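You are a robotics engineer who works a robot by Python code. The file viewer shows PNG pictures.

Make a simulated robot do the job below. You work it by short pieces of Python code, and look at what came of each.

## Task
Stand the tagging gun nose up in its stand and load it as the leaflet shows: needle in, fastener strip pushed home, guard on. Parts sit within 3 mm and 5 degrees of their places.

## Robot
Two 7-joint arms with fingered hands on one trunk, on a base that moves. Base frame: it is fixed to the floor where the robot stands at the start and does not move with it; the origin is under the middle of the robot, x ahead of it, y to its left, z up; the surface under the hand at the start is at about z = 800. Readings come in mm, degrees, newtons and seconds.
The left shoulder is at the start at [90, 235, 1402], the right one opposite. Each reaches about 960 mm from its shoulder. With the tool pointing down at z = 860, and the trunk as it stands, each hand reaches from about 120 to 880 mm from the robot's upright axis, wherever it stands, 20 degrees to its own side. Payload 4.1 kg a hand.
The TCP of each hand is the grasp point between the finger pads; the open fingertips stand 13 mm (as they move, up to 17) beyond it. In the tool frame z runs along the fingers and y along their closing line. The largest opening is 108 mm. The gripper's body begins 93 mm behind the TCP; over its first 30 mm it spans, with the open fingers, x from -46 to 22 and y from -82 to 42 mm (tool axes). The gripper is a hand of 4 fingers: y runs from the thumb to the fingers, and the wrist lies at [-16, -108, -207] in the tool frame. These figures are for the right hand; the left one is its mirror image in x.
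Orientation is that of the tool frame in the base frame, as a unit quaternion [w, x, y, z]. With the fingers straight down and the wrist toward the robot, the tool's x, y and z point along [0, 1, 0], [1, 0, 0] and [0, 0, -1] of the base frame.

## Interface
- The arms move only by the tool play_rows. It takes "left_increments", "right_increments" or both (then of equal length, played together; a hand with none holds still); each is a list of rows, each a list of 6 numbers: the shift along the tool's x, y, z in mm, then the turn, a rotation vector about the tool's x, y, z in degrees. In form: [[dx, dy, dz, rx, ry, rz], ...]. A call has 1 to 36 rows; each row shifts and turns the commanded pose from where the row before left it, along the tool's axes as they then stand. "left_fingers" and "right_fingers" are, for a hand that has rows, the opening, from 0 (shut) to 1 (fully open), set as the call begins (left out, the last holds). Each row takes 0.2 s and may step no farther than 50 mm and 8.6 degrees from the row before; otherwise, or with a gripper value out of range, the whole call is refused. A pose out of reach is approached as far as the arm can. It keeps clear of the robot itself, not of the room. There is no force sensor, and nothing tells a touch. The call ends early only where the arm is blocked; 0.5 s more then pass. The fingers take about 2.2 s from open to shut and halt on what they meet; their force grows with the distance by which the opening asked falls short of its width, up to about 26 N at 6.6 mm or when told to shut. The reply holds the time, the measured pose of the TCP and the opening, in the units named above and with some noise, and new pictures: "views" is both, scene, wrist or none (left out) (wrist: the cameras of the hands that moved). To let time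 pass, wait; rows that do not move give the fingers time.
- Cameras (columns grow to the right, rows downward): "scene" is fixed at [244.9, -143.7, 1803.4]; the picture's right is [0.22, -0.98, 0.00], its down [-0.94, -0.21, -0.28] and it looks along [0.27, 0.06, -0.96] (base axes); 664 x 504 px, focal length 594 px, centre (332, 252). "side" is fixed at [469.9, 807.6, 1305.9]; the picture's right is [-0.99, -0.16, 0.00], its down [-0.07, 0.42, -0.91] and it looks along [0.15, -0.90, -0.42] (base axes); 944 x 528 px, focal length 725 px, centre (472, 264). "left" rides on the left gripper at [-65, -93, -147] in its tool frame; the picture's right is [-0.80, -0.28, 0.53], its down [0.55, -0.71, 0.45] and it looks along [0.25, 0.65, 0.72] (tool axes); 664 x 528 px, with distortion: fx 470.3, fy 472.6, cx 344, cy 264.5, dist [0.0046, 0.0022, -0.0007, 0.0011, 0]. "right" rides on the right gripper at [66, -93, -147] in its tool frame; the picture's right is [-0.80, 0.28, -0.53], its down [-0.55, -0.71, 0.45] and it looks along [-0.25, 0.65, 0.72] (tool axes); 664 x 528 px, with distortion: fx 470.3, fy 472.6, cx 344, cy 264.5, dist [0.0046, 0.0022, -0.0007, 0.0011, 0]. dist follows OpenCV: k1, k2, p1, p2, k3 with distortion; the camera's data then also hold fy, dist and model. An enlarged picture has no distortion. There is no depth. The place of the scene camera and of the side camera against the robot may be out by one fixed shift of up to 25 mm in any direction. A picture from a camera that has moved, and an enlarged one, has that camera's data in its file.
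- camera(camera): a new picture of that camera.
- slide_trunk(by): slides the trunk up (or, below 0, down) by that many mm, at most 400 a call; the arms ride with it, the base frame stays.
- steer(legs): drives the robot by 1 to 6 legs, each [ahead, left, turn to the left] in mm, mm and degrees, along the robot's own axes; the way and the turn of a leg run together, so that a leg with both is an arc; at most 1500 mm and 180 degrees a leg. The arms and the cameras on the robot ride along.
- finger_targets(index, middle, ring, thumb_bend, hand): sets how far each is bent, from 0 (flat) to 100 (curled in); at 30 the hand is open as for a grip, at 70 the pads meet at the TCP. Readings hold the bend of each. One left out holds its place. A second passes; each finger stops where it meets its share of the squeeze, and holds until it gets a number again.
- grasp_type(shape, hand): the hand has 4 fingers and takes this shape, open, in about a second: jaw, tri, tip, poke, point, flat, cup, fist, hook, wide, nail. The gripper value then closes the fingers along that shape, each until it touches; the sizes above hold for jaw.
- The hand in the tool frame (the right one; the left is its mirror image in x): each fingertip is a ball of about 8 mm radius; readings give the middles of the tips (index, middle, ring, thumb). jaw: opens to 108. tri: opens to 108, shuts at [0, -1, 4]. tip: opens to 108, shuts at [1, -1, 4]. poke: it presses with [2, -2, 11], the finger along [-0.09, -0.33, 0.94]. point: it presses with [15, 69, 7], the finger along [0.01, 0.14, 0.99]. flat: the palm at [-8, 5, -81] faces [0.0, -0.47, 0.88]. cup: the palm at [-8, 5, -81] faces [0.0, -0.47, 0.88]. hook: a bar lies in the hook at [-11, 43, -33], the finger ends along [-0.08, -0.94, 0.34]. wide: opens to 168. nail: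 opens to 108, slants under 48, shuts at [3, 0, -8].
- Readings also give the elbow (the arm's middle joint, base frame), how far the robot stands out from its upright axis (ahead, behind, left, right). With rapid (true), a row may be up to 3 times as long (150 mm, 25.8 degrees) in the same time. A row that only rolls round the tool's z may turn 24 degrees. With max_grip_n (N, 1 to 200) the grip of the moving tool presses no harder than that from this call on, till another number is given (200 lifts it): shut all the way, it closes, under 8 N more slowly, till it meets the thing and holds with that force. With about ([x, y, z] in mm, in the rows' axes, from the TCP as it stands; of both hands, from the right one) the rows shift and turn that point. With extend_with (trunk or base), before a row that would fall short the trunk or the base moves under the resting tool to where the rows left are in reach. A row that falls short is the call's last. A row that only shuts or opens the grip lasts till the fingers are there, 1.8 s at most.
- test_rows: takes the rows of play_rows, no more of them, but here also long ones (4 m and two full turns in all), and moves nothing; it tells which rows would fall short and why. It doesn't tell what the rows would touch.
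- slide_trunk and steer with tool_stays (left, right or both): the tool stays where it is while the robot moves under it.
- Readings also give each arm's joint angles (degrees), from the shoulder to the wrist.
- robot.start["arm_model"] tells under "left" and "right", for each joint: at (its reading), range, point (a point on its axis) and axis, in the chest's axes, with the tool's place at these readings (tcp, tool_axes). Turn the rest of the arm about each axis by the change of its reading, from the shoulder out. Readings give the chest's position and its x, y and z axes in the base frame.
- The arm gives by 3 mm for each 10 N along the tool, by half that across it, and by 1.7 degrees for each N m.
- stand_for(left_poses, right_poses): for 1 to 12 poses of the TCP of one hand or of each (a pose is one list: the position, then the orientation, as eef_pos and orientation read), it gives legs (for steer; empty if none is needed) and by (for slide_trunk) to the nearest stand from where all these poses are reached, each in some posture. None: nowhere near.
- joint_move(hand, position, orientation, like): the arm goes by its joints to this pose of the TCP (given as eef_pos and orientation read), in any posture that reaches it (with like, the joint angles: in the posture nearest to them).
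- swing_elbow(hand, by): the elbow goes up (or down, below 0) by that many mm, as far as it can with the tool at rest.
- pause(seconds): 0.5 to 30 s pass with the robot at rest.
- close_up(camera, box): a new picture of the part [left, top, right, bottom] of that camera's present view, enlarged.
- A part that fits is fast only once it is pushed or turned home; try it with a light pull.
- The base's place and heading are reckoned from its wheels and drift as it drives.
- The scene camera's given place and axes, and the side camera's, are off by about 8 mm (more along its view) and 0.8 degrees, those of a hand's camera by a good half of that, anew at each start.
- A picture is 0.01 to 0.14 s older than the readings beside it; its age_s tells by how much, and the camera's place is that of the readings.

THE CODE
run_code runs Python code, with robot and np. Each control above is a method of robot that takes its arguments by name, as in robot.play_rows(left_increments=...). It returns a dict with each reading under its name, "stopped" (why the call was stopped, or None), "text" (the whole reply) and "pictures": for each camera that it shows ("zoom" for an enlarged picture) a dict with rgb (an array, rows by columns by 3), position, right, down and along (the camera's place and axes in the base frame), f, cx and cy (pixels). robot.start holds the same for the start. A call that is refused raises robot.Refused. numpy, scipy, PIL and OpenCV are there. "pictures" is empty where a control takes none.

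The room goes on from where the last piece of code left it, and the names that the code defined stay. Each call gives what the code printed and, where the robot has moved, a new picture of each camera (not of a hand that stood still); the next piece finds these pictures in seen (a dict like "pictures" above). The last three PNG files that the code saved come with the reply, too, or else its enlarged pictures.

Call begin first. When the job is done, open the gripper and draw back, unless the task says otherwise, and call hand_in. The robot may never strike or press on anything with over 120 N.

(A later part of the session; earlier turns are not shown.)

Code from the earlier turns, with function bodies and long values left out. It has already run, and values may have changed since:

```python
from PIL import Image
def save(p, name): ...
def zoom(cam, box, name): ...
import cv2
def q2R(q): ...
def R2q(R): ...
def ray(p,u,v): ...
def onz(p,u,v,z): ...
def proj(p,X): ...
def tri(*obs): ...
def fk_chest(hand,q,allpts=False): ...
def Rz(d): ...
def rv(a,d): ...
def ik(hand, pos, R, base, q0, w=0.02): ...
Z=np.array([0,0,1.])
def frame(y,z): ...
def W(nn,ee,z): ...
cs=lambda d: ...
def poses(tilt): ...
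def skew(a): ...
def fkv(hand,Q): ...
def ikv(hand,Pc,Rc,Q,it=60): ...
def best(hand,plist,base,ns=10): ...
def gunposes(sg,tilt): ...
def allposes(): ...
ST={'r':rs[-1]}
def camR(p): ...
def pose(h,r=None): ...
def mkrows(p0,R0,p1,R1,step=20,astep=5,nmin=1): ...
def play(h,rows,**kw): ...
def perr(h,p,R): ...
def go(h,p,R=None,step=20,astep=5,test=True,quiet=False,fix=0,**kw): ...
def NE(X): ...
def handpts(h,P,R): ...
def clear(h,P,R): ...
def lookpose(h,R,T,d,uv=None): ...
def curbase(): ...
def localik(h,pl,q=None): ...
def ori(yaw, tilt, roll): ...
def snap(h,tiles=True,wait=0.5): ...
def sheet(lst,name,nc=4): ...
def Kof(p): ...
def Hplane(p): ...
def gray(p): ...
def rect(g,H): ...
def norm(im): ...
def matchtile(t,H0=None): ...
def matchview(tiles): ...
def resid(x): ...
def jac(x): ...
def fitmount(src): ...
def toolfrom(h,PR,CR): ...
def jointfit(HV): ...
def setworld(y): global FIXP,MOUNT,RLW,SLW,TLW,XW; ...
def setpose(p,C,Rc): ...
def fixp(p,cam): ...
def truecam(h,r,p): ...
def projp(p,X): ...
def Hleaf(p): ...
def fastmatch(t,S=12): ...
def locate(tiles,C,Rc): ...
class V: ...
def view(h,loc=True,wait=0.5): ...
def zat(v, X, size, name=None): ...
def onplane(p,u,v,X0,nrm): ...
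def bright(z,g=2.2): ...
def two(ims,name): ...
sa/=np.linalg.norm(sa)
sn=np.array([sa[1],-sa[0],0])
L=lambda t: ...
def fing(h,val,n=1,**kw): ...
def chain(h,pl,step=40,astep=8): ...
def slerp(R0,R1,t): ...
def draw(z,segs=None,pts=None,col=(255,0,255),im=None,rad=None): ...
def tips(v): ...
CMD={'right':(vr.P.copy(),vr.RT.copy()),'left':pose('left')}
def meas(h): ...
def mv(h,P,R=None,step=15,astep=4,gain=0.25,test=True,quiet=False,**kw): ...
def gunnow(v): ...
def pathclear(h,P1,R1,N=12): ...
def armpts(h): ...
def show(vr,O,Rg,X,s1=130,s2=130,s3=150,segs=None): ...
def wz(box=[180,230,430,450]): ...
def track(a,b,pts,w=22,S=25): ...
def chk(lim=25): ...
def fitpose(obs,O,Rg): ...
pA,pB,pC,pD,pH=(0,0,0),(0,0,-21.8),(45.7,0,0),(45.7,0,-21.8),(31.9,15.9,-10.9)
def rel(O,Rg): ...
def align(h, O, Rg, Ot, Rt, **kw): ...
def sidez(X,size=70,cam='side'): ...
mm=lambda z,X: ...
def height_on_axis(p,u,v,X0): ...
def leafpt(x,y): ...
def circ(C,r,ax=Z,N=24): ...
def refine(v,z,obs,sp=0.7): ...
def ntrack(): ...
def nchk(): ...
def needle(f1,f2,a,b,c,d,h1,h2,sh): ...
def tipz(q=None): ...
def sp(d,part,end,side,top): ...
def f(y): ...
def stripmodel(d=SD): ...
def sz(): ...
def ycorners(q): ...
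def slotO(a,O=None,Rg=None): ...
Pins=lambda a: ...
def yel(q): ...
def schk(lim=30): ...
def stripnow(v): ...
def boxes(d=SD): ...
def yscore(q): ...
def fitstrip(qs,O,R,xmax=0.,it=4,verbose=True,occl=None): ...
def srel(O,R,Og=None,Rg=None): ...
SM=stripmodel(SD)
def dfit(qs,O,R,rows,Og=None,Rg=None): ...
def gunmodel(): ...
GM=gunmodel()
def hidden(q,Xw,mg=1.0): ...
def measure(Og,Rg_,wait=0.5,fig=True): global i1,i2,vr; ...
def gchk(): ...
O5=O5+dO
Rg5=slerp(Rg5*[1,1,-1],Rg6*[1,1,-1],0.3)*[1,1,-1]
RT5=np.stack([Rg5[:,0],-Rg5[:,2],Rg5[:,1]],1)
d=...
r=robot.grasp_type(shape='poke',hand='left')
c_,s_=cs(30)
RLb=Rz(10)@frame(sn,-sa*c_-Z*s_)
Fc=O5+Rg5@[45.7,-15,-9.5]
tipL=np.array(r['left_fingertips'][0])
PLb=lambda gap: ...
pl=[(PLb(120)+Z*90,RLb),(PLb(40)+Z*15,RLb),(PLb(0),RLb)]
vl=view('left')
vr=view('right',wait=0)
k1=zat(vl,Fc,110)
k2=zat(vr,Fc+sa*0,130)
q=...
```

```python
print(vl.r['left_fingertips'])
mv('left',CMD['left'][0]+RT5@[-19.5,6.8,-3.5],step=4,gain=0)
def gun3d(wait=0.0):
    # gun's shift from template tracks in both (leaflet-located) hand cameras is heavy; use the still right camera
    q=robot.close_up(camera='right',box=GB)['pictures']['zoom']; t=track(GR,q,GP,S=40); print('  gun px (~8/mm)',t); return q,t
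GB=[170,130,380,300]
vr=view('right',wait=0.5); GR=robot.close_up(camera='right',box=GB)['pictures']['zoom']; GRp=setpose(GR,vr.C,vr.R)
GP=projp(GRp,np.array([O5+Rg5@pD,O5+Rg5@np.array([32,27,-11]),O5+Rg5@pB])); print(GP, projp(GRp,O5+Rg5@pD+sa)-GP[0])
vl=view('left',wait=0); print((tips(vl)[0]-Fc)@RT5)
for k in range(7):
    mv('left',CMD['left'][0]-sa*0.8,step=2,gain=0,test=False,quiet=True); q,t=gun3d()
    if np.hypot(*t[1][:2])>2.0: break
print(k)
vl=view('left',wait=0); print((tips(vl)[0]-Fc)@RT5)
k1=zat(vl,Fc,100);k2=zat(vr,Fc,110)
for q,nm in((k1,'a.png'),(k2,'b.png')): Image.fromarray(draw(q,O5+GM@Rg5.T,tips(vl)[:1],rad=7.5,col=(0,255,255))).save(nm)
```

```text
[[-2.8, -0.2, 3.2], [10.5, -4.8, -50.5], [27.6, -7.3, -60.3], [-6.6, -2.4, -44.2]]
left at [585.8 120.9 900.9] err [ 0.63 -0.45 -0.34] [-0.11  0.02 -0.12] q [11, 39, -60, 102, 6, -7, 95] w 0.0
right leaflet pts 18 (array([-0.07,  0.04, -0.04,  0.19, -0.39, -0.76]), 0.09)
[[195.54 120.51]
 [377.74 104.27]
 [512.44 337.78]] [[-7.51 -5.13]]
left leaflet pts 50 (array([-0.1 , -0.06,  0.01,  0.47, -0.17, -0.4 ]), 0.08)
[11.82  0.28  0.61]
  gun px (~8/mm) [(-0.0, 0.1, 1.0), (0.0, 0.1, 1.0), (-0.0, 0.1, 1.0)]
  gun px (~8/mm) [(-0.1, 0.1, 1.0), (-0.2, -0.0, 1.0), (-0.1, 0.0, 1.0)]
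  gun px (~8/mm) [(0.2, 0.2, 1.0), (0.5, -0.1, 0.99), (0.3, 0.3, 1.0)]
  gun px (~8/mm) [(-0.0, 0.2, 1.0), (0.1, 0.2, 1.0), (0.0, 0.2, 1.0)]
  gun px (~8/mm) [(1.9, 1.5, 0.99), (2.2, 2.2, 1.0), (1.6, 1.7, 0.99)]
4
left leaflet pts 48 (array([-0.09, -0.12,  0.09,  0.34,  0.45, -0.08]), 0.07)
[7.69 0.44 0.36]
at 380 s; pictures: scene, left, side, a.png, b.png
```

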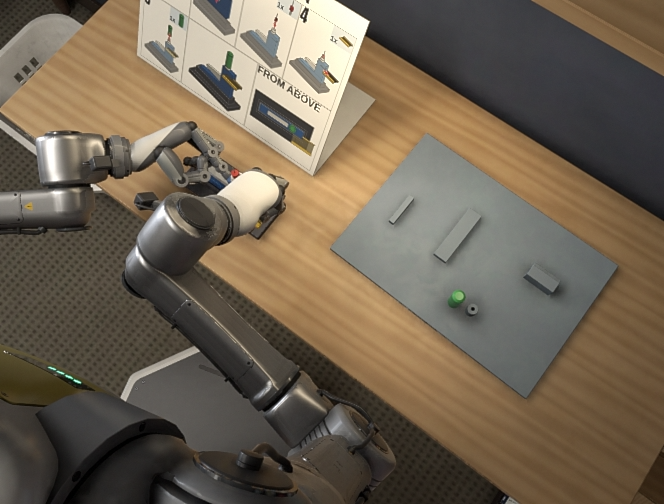

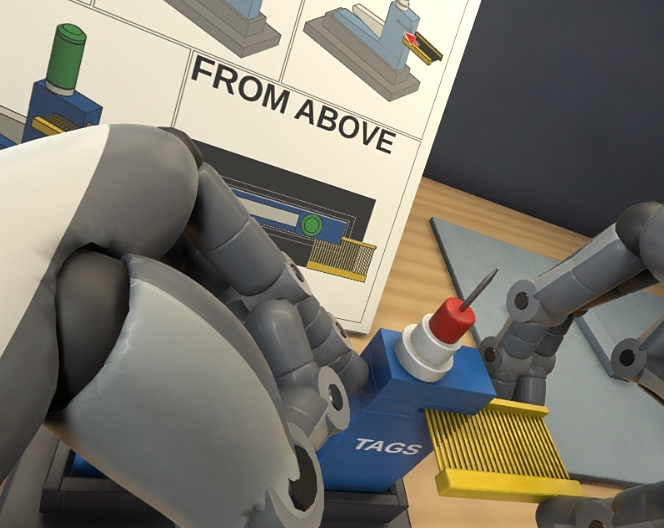

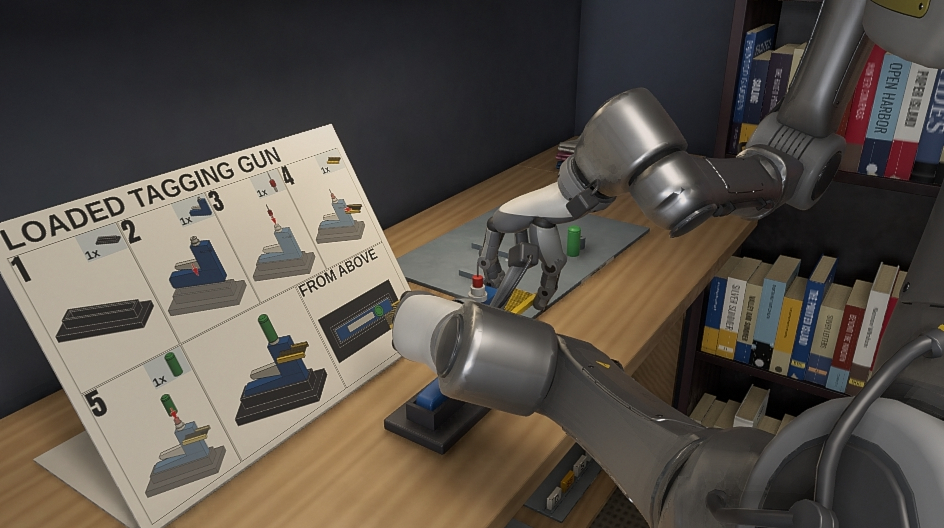

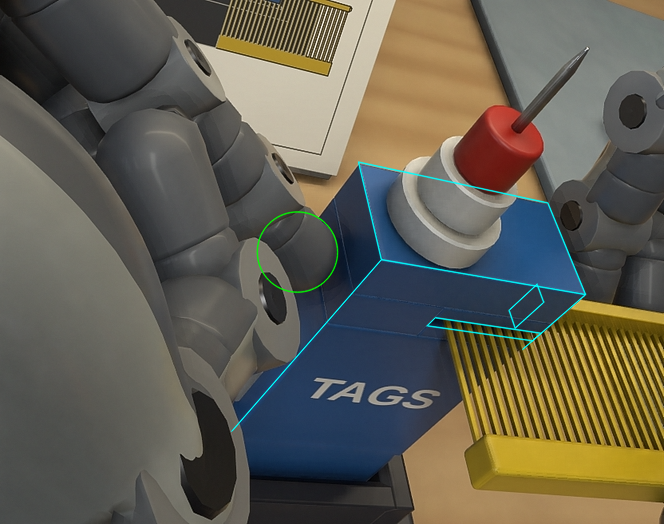

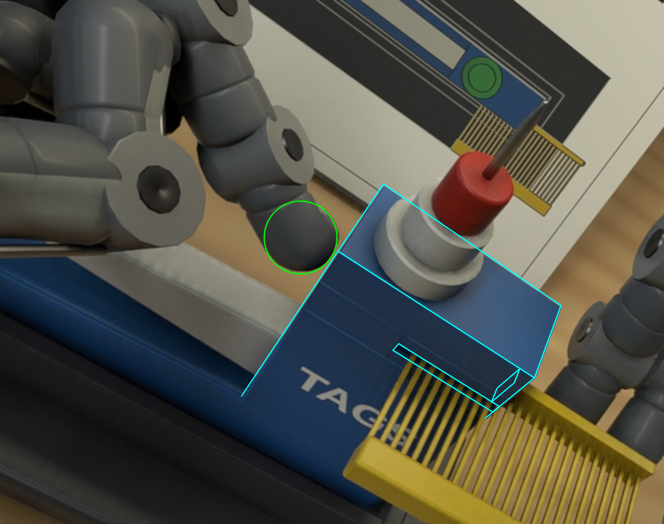

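```python
def both(dr,dl,n=1):
    PR,RR=CMD['right'];PL,RL=CMD['left']
    rr=[[*map(float,RR.T@dr/n),0,0,0]]*n; rl=[[*map(float,RL.T@dl/n),0,0,0]]*n
    r=robot.play_rows(right_increments=rr,left_increments=rl);ST['r']=r
    if r['stopped']: print(r['stopped']); raise RuntimeError('stopped')
    CMD['right']=(PR+dr,RR);CMD['left']=(PL+dl,RL)
LB=[390,350,590,510]
LR=robot.close_up(camera='left',box=LB)['pictures']['zoom'];LRp=setpose(LR,vl.C,vl.R)
Xa=O5+Rg5@[25.5,-11,0];Xb=slotO(22.5)+RT5@[0,-33,0];Xc=slotO(22.5)+RT5@[-61,0,3]
LP=projp(LRp,np.array([Xa,Xb,Xc]));LJ=[projp(LRp,X+sa)[0]-projp(LRp,X)[0] for X in(Xa,Xb,Xc)];print(LP,LJ)
Xt=O5+Rg5@[32,45,-11];sT=sidez(Xt,60);tpT=projp(sT,np.array([Xt,Xt-Z*19]))
def depth():
    q=robot.close_up(camera='left',box=LB)['pictures']['zoom'];t=track(LR,q,LP,w=20,S=45)
    s=[np.array(x[:2])@j/(j@j) for x,j in zip(t,LJ)]
    print('  depth',np.round([22.5+s[1]-s[0],22.5+s[2]-s[0]],2),[x[2] for x in t],'gun side px',track(sT,sidez(Xt,60),tpT,w=16,S=40),'w',ST['r']['right_grip_width'],ST['r']['left_fingertips'][0]);return q
depth()
fing('right',0.0,max_grip_n=8);depth()
both(sa*2.4,sa*0,2);depth()
ims=[]
for k in range(4):
    both(sa*0.7,-sa*0.7);ims.append(depth()['rgb'])
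two([LR['rgb'],ims[-1]],'a.png')
```

```text
[[117.8  172.05]
 [180.72 430.21]
 [503.04 194.77]] [array([-7.5 , -1.13]), array([-8.06, -0.62]), array([-5.65, -0.92])]
  depth [22.5 22.5] [0.99, 1.0, 1.0] gun side px [(-0.0, -0.0, 1.0), (-0.0, -0.0, 1.0)] w 34.2 [-2.8, -0.2, 3.2]
open 0.0 34.0 [58.0, 58.0, 100.0, 57.0] [[10.0, 24.4, 4.8], [-10.4, 23.9, 4.0], [-27.5, -4.9, -69.9], [-1.5, -25.1, 2.8]]
  depth [22.13 23.2 ] [0.92, 0.99, 0.97] gun side px [(-0.2, -0.3, 0.95), (-0.3, 0.0, 1.0)] w 34.0 [-2.8, -0.2, 3.2]
  depth [24.55 25.21] [0.73, 0.99, 0.96] gun side px [(-1.2, -1.1, 0.83), (-0.8, -0.8, 0.99)] w 33.0 [-2.8, -0.2, 3.2]
  depth [24.84 24.47] [0.84, 0.99, 0.97] gun side px [(-0.8, 34.6, 0.8), (-0.5, -0.4, 0.98)] w 33.0 [-2.4, -0.9, 2.9]
  depth [25.13 25.78] [0.77, 0.99, 0.99] gun side px [(-7.1, -2.5, 0.86), (-5.9, -2.6, 0.98)] w 33.0 [-2.0, 1.1, 3.2]
  depth [25.36 25.2 ] [0.76, 0.99, 0.98] gun side px [(-3.1, -1.7, 0.82), (-2.1, -1.8, 0.99)] w 33.0 [-2.9, 0.0, 3.4]
  depth [25.53 25.15] [0.76, 0.99, 0.99] gun side px [(-6.1, -2.2, 0.86), (-4.7, -2.2, 0.99)] w 33.0 [-2.1, 0.7, 2.7]
at 384 s; pictures: scene, right, side, a.png
```

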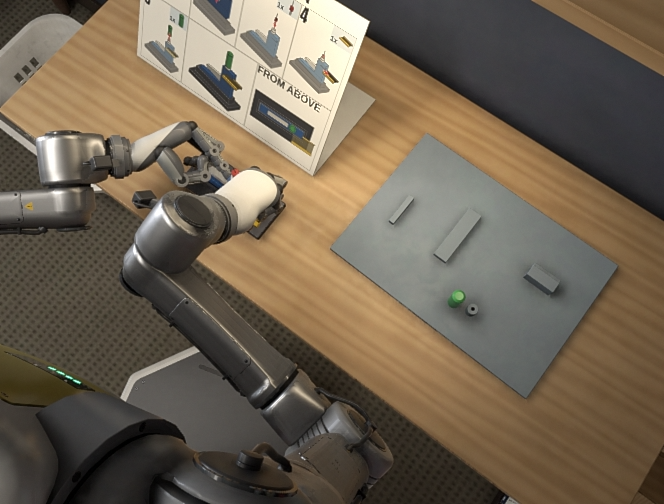

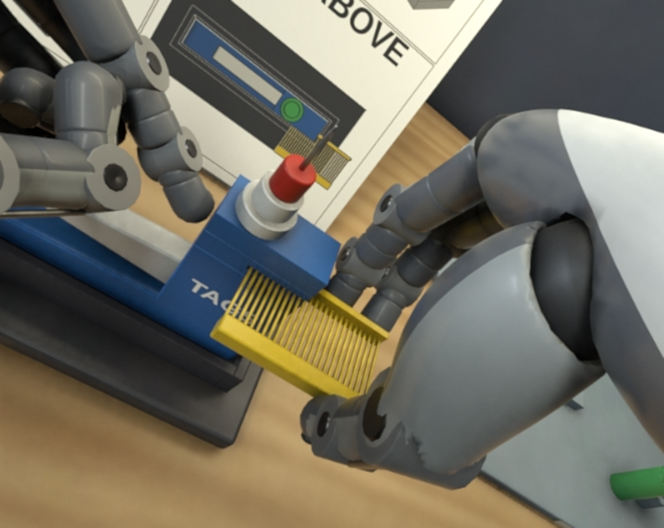

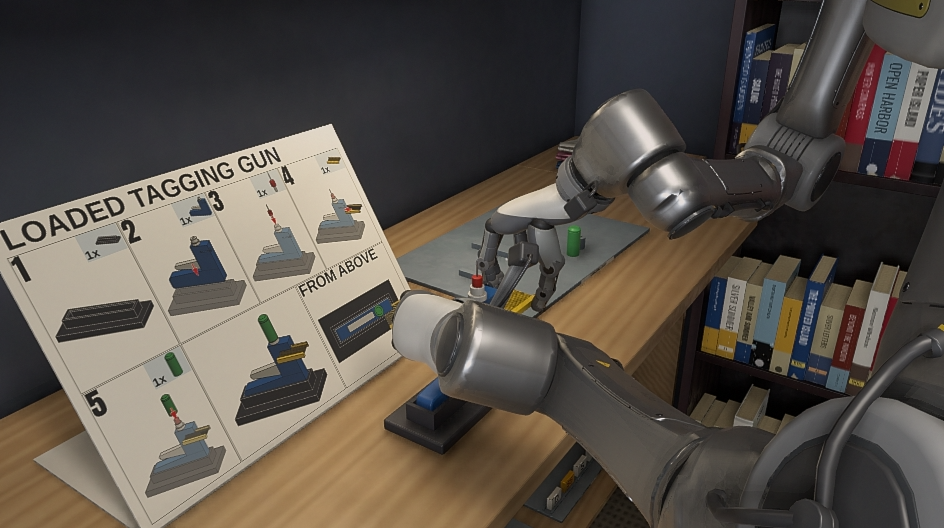

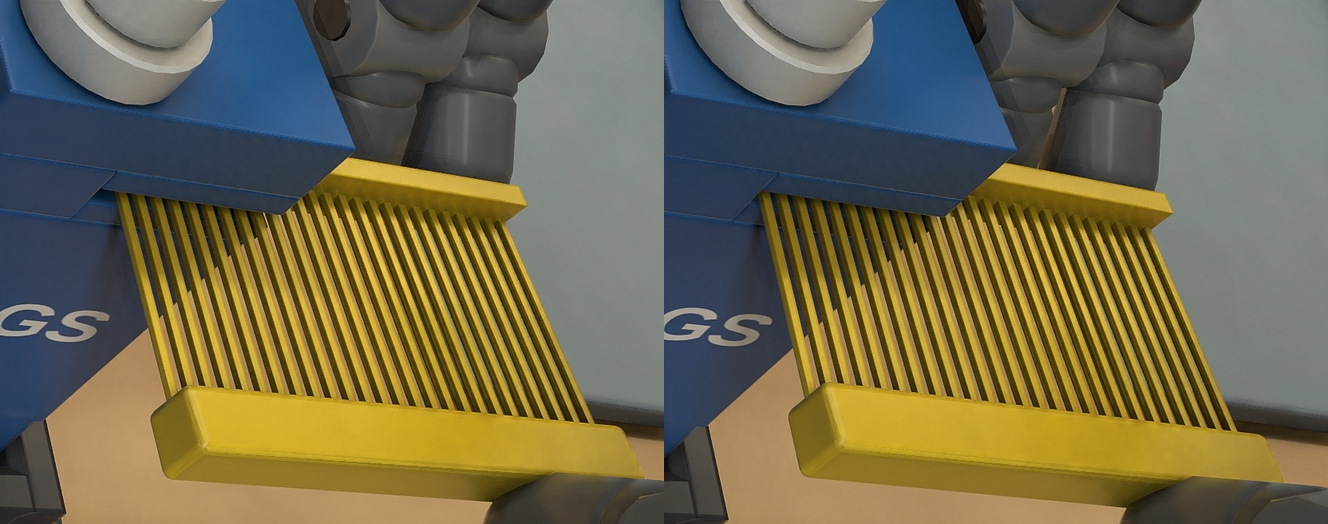

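```python
both(-sa*2.8,sa*2.8,3);depth()
ims=[]
for k in range(3):
    both(-sa*0.9,sa*0);ims.append(depth()['rgb'])
two([ims[0],ims[-1]],'a.png')
```

```text
depth [24.46 24.48] [0.73, 0.99, 0.98] gun side px [(2.0, 34.4, 0.8), (2.4, 0.3, 0.98)] w 32.9 [-2.8, -0.5, 2.6]
  depth [24.41 24.06] [0.8, 0.99, 0.98] gun side px [(2.4, 33.5, 0.8), (2.6, 0.5, 0.98)] w 32.9 [-2.7, -1.8, 2.9]
  depth [23.2  23.52] [0.9, 0.99, 0.98] gun side px [(2.2, 0.2, 0.87), (2.7, 0.4, 0.98)] w 32.9 [-3.1, -0.3, 3.6]
  depth [22.08 21.87] [0.88, 0.99, 0.98] gun side px [(2.4, 0.2, 0.92), (2.6, 0.4, 0.98)] w 32.9 [-3.1, -0.3, 3.6]
at 386 s; pictures: scene, right, side, a.png
```

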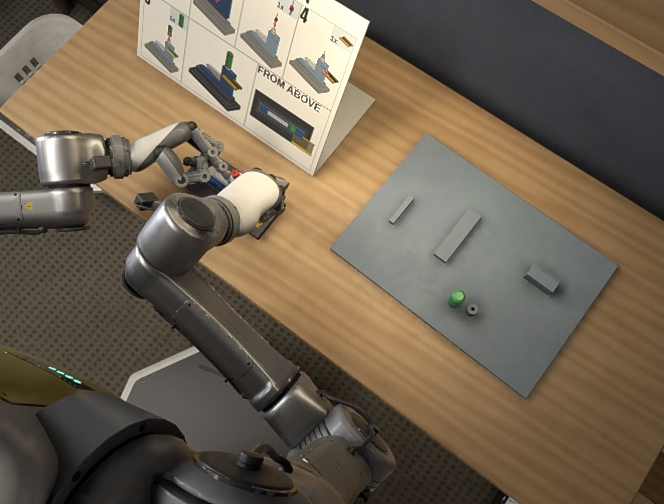

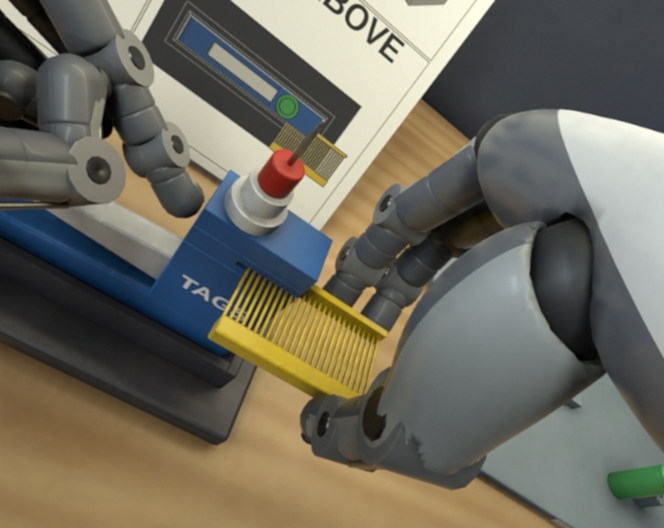

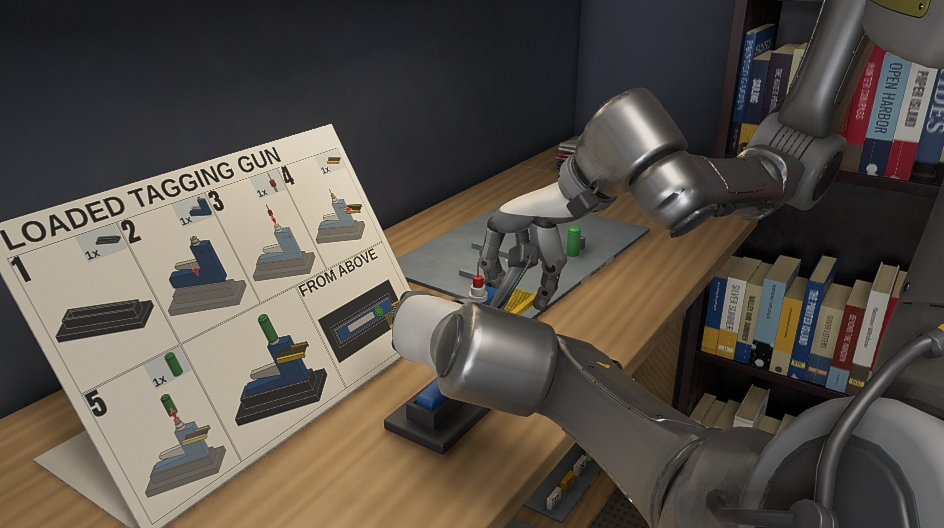

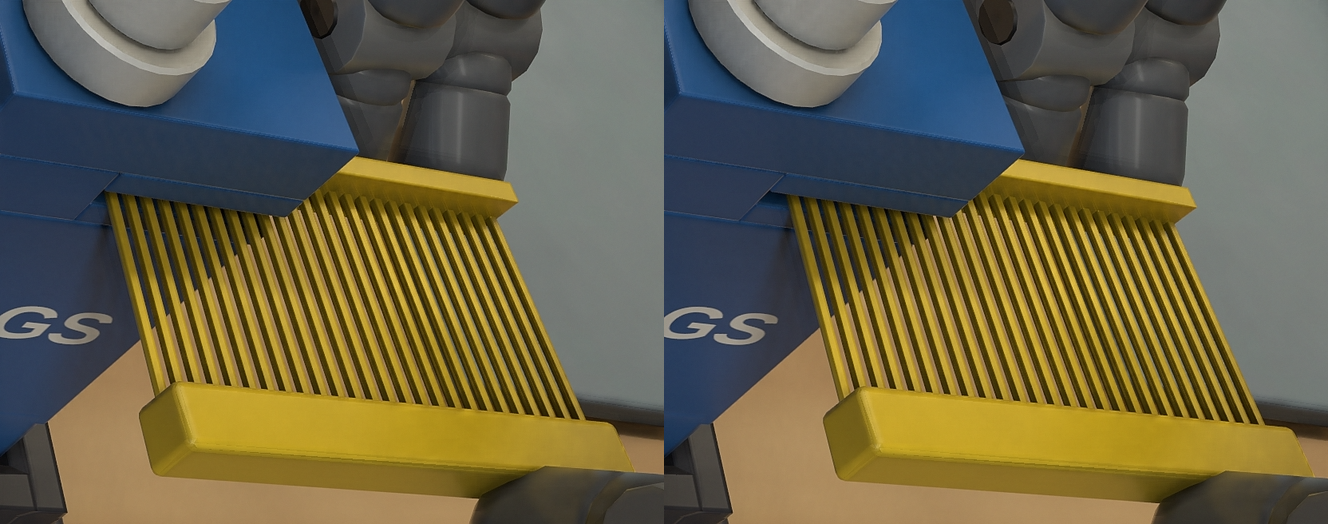

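```python
q=zat(vl if False else view('left',wait=0),leafpt(1060,790),120)
Hq=Hleaf(q); up=4
T_=np.array([[1/up,0,820],[0,1/up,680],[0,0,1.]])
im=cv2.warpPerspective(q['rgb'],Hq@T_,(470*up//1,220*up),flags=cv2.INTER_CUBIC|cv2.WARP_INVERSE_MAP)
Image.fromarray(im[:,700:]).save('b.png')
fing('right',0.0,max_grip_n=12);depth()
both(sa*2.7,sa*0,2);depth()
ims=[]
for k in range(5):
    both(sa*1.0,-sa*1.2);ims.append(depth()['rgb'])
ST['r']=robot.pause(seconds=1.0);ims.append(depth()['rgb'])
two([ims[0],ims[-1]],'a.png')
```

```text
left leaflet pts 48 (array([-0.12, -0.14,  0.08,  1.04,  1.87, -1.41]), 0.08)
open 0.0 31.5 [58.0, 58.0, 100.0, 58.0] [[8.8, 22.9, 3.6], [-9.7, 24.0, 3.9], [-26.5, -4.3, -71.0], [-2.7, -25.3, 3.3]]
  depth [21.84 22.15] [0.92, 0.99, 0.99] gun side px [(2.3, 0.1, 0.92), (2.6, 0.3, 0.98)] w 31.5 [-3.1, -0.3, 3.6]
  depth [24.44 24.93] [0.8, 0.99, 0.99] gun side px [(2.0, -0.0, 0.87), (2.6, 0.4, 0.98)] w 32.8 [-3.1, -0.3, 3.6]
  depth [25.18 25.72] [0.8, 0.99, 0.98] gun side px [(-2.1, -1.1, 0.86), (-1.0, -0.8, 0.99)] w 32.9 [-1.8, 0.7, 1.6]
  depth [25.71 25.31] [0.73, 0.99, 0.98] gun side px [(-5.6, -2.2, 0.9), (-4.3, -1.8, 0.99)] w 32.0 [-1.8, 0.7, 1.6]
  depth [25.7  25.23] [0.79, 0.99, 0.97] gun side px [(-8.1, -3.5, 0.94), (-6.8, -3.1, 0.99)] w 32.2 [-1.8, 0.7, 1.6]
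  depth [25.86 25.54] [0.76, 0.99, 0.97] gun side px [(-10.8, -4.2, 0.96), (-9.0, -4.1, 0.99)] w 32.2 [-2.1, 1.3, 4.3]
  depth [26.11 25.83] [0.76, 0.99, 0.97] gun side px [(-9.1, -5.0, 0.89), (-7.4, -4.6, 0.98)] w 33.0 [-1.5, 0.3, 2.5]
  depth [26.18 26.25] [0.78, 0.99, 0.97] gun side px [(-9.1, -5.1, 0.9), (-7.2, -4.9, 0.99)] w 33.0 [-3.0, -0.3, 2.9]
at 393 s; pictures: scene, right, side, b.png, a.png
```

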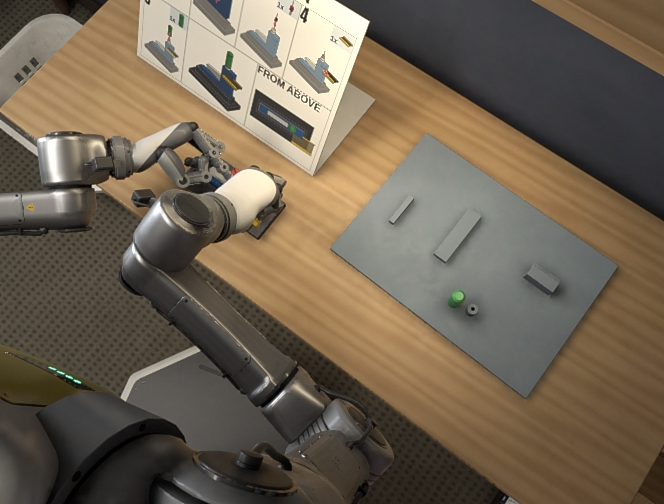

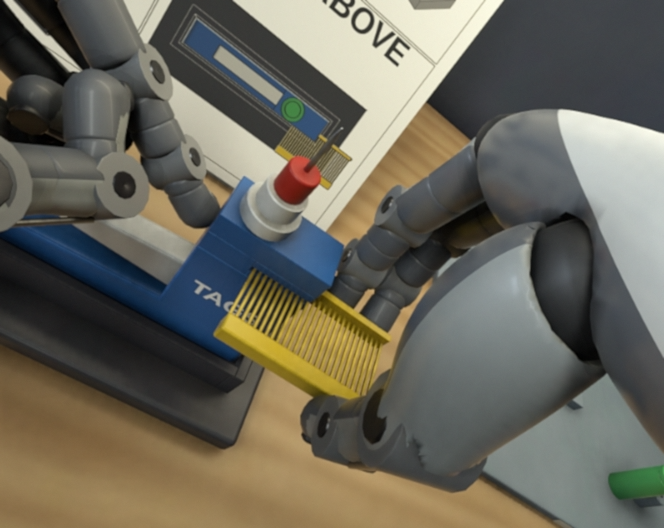

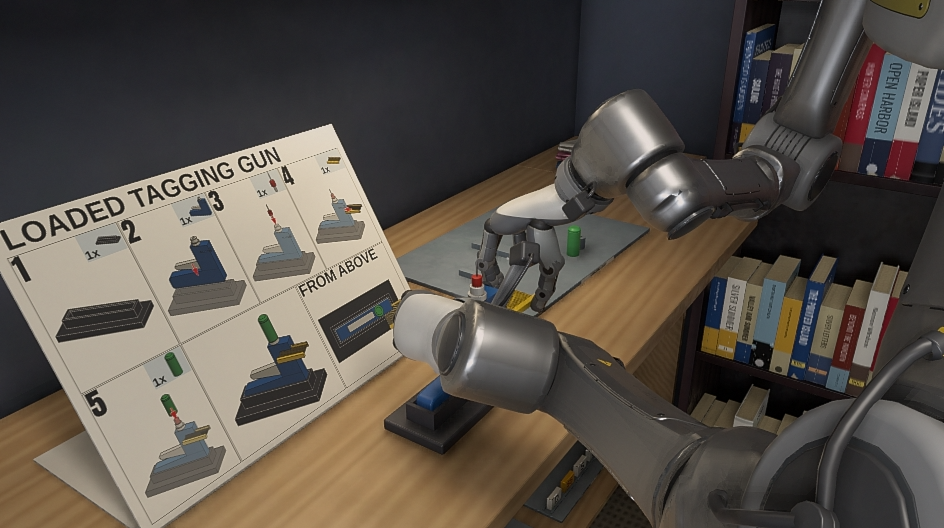

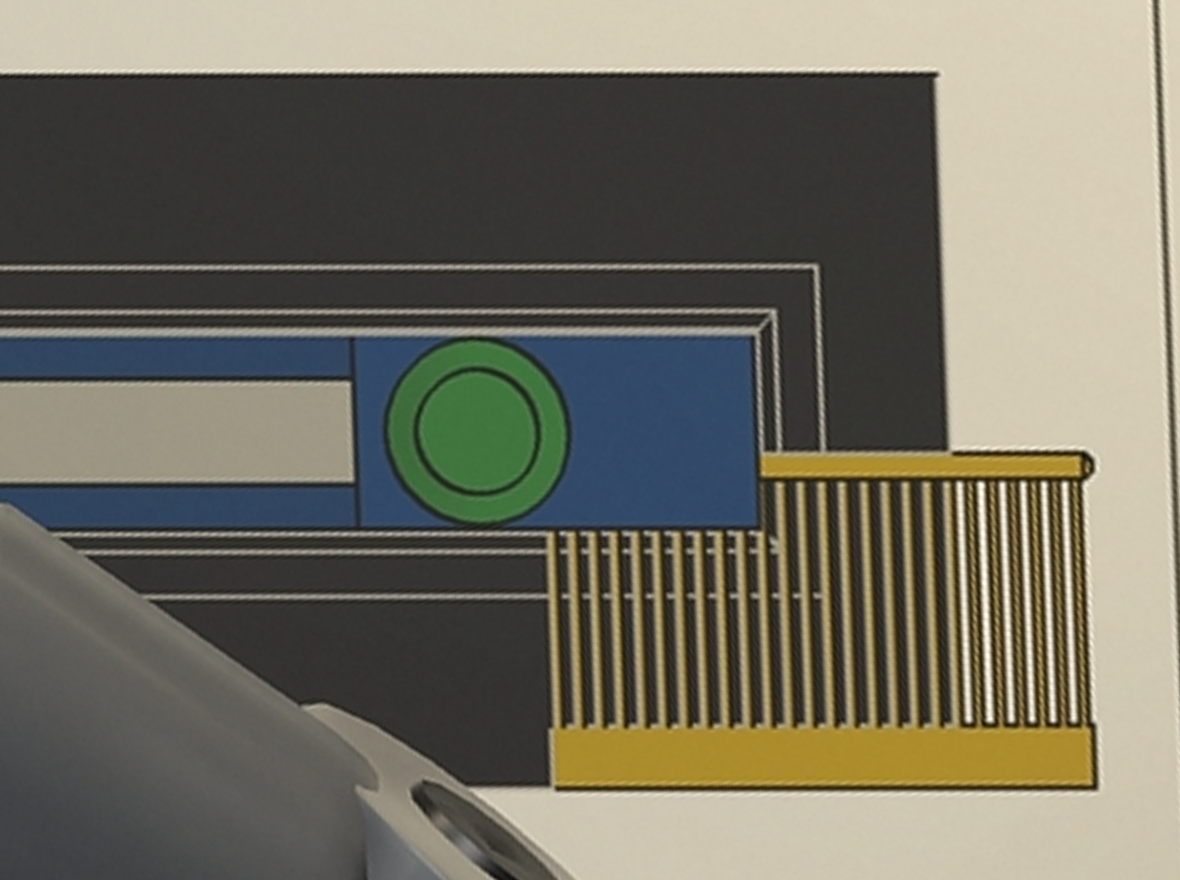

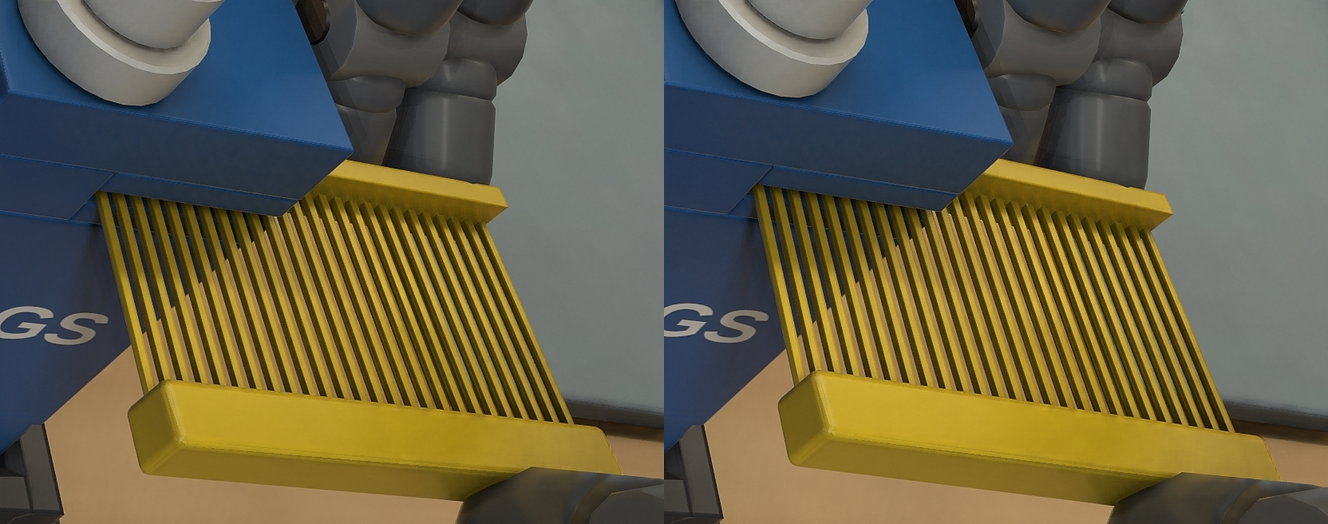

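```python
both(-sa*2.5,sa*3.0,3);depth()
both(-sa*2.5,sa*3.0,3);depth()
both(sa*0,sa*1.5,1);depth()
ims=[]
for k in range(3):
    both(-sa*0.9,sa*0);ims.append(depth()['rgb'])
two([ims[0],ims[-1]],'a.png')
```

```text
depth [25.78 26.2 ] [0.72, 0.99, 0.97] gun side px [(-4.0, 40.0, 0.82), (-3.4, -1.5, 0.98)] w 32.4 [-3.0, -0.3, 2.9]
  depth [24.16 24.97] [0.77, 0.99, 0.97] gun side px [(-5.2, -2.8, 0.89), (-3.8, -2.7, 0.98)] w 32.4 [-2.0, 1.9, 3.8]
  depth [24.09 24.6 ] [0.78, 0.99, 0.97] gun side px [(-6.0, -2.9, 0.89), (-4.4, -2.8, 0.99)] w 32.4 [-2.9, 0.4, 3.0]
  depth [23.27 23.85] [0.9, 0.99, 0.97] gun side px [(-1.5, -5.7, 0.9), (-0.7, -1.4, 0.99)] w 32.6 [-2.9, 0.4, 3.0]
  depth [21.77 22.35] [0.91, 0.99, 0.97] gun side px [(-0.0, -1.4, 0.96), (0.2, -1.0, 0.99)] w 32.7 [-2.9, 0.4, 3.0]
  depth [21.4  22.17] [0.9, 0.99, 0.97] gun side px [(-5.0, -2.6, 0.97), (-3.8, -2.7, 0.99)] w 32.5 [-2.9, 0.4, 3.0]
at 398 s; pictures: scene, right, left, side, a.png
```

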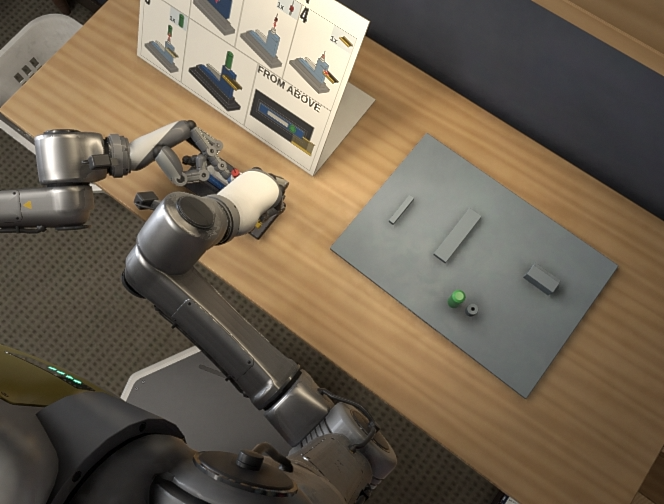

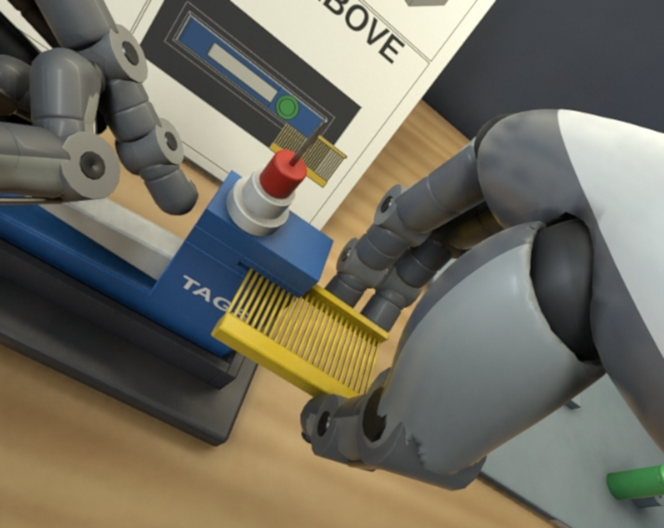

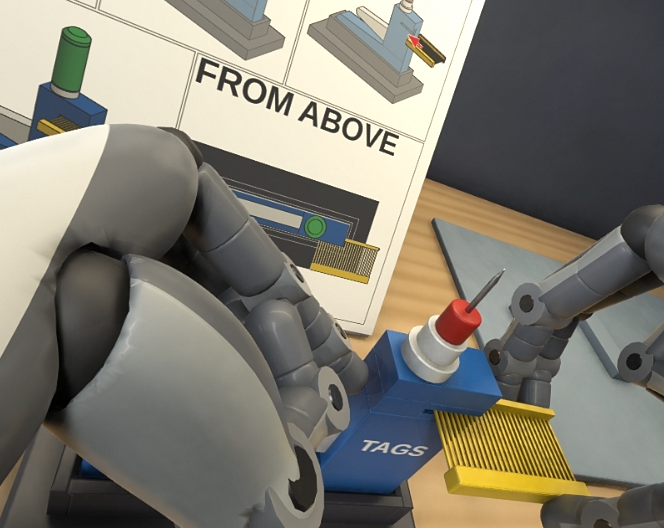

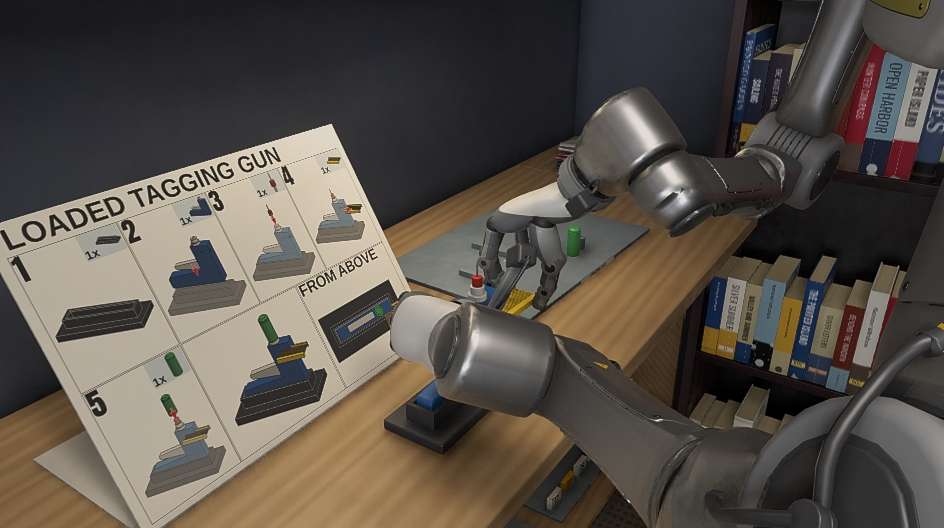

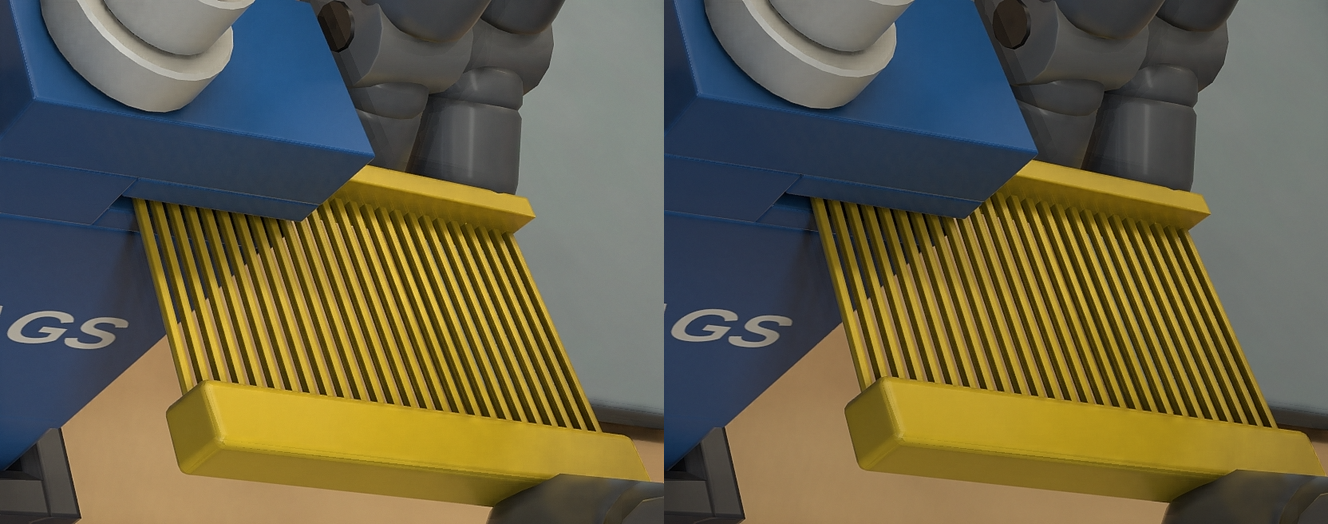

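```python
fing('right',0.0,max_grip_n=4);depth()
both(sa*3.2,-sa*1.5,3);depth()
both(sa*0.8,-sa*0.5,1);a0=depth()
fing('right',0.36,max_grip_n=4);a1=depth()
fing('right',0.5);a2=depth()
two([a0['rgb'],a2['rgb']],'a.png')
```

```text
open 0.0 33.4 [58.0, 58.0, 100.0, 56.0] [[9.0, 22.9, 4.7], [-9.6, 24.2, 3.7], [-26.5, -4.3, -71.0], [-1.8, -25.8, 3.4]]
  depth [21.26 23.09] [0.89, 0.99, 0.98] gun side px [(2.0, -0.1, 0.91), (2.5, -0.0, 0.99)] w 33.4 [-2.9, 0.4, 3.0]
  depth [24.41 26.3 ] [0.66, 0.99, 0.97] gun side px [(-14.2, 3.8, 0.83), (2.7, -0.0, 0.99)] w 35.6 [-2.9, 0.4, 3.0]
  depth [25.29 26.7 ] [0.79, 0.99, 0.98] gun side px [(-19.6, 2.7, 0.86), (-0.5, 0.8, 0.99)] w 34.3 [-2.9, 0.4, 3.0]
open 0.36 36.6 [57.0, 57.0, 100.0, 56.0] [[9.5, 25.1, 4.4], [-8.4, 25.9, 3.2], [-27.6, -5.9, -68.1], [-2.1, -27.8, 3.9]]
  depth [26.63 28.67] [0.7, 0.97, 0.96] gun side px [(-26.3, -2.1, 0.86), (0.1, 1.0, 0.99)] w 36.6 [-2.9, 0.4, 3.0]
open 0.5 53.4 [50.0, 50.0, 95.0, 50.0] [[10.4, 34.2, 5.7], [-9.8, 35.0, 4.1], [-27.1, -8.2, -60.1], [-3.8, -35.6, 2.4]]
  depth [26.48 25.59] [0.78, 0.97, 0.77] gun side px [(-22.3, -8.1, 0.8), (0.1, 1.0, 0.99)] w 53.4 [-2.9, 0.4, 3.0]
at 403 s; pictures: scene, right, side, a.png
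```

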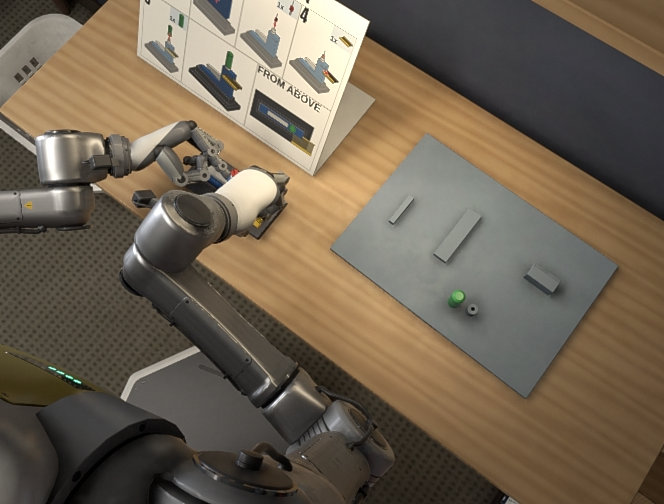

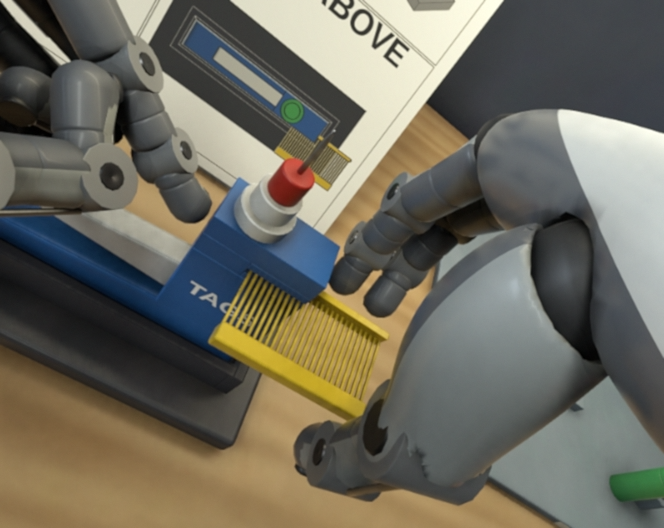

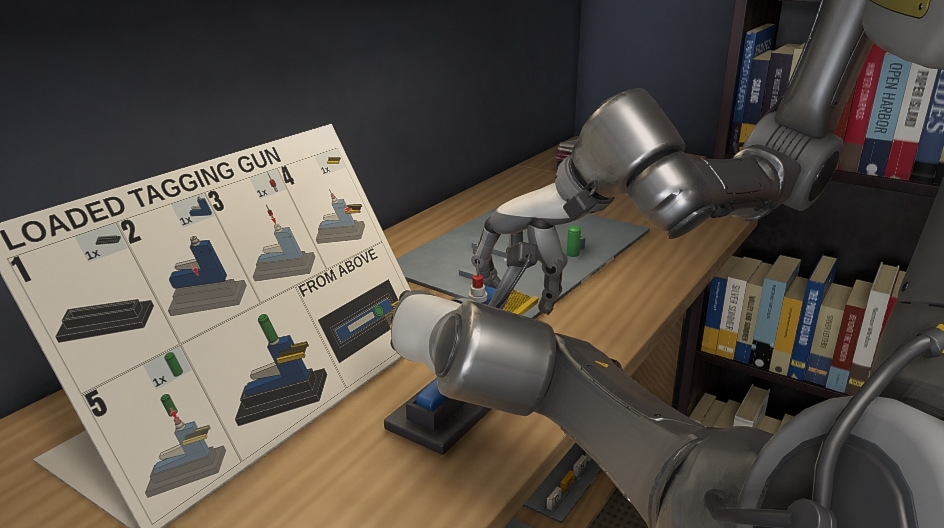

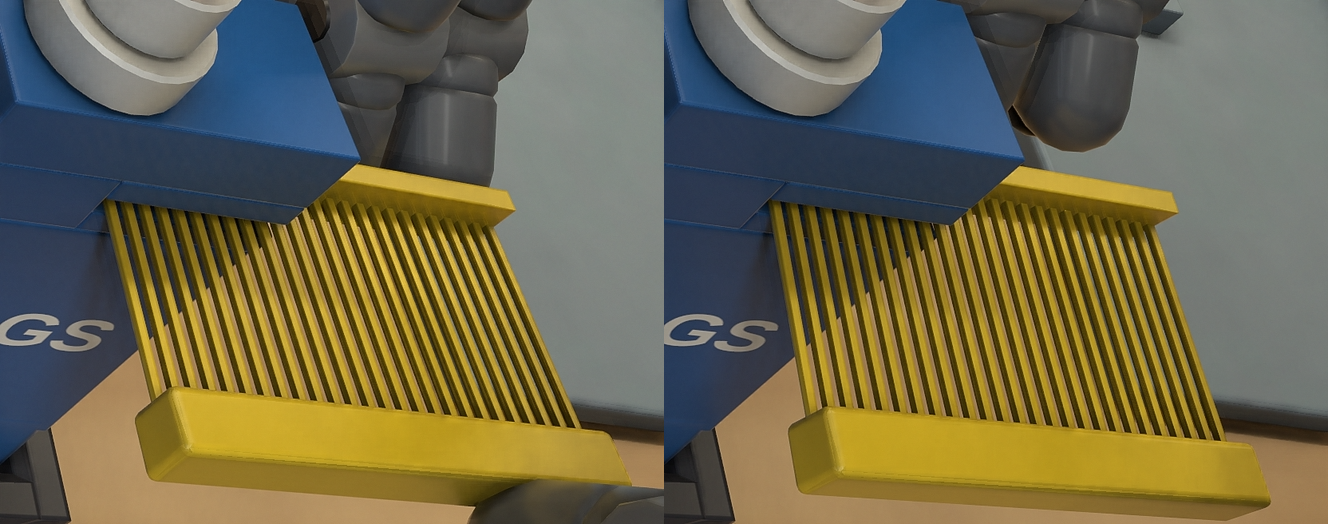

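```python
vl=view('left',wait=0.5); vr=view('right',wait=0)
Xs=slotO(24.5)+RT5@[-18,-12,0]
zl=zat(vl,Xs,90); zr=zat(vr,Xs,100); zs=sidez(Xs,130,cam='scene')
for q,nm in((zl,'a.png'),(zr,'b.png'),(zs,'c.png')): Image.fromarray(draw(q,slotO(24.5)+SM@RT5.T)).save(nm)
print(SM.shape, [b.min(0).tolist()+b.max(0).tolist() for b in boxes()])
```

```text
left leaflet pts 49 (array([-0.06, -0.08, -0.03, -0.11,  0.23, -0.74]), 0.07)
right leaflet pts 20 (array([-0.07, -0.03, -0.05,  0.28, -0.39, -0.88]), 0.08)
(24, 2, 3) [[-61.8, -1.45, -4.5, 0.0, 1.45, 4.5], [-61.8, -35.800000000000004, -3.7, 0.0, -29.1, 3.7]]
at 403 s; pictures: scene, side, a.png, b.png, c.png
```

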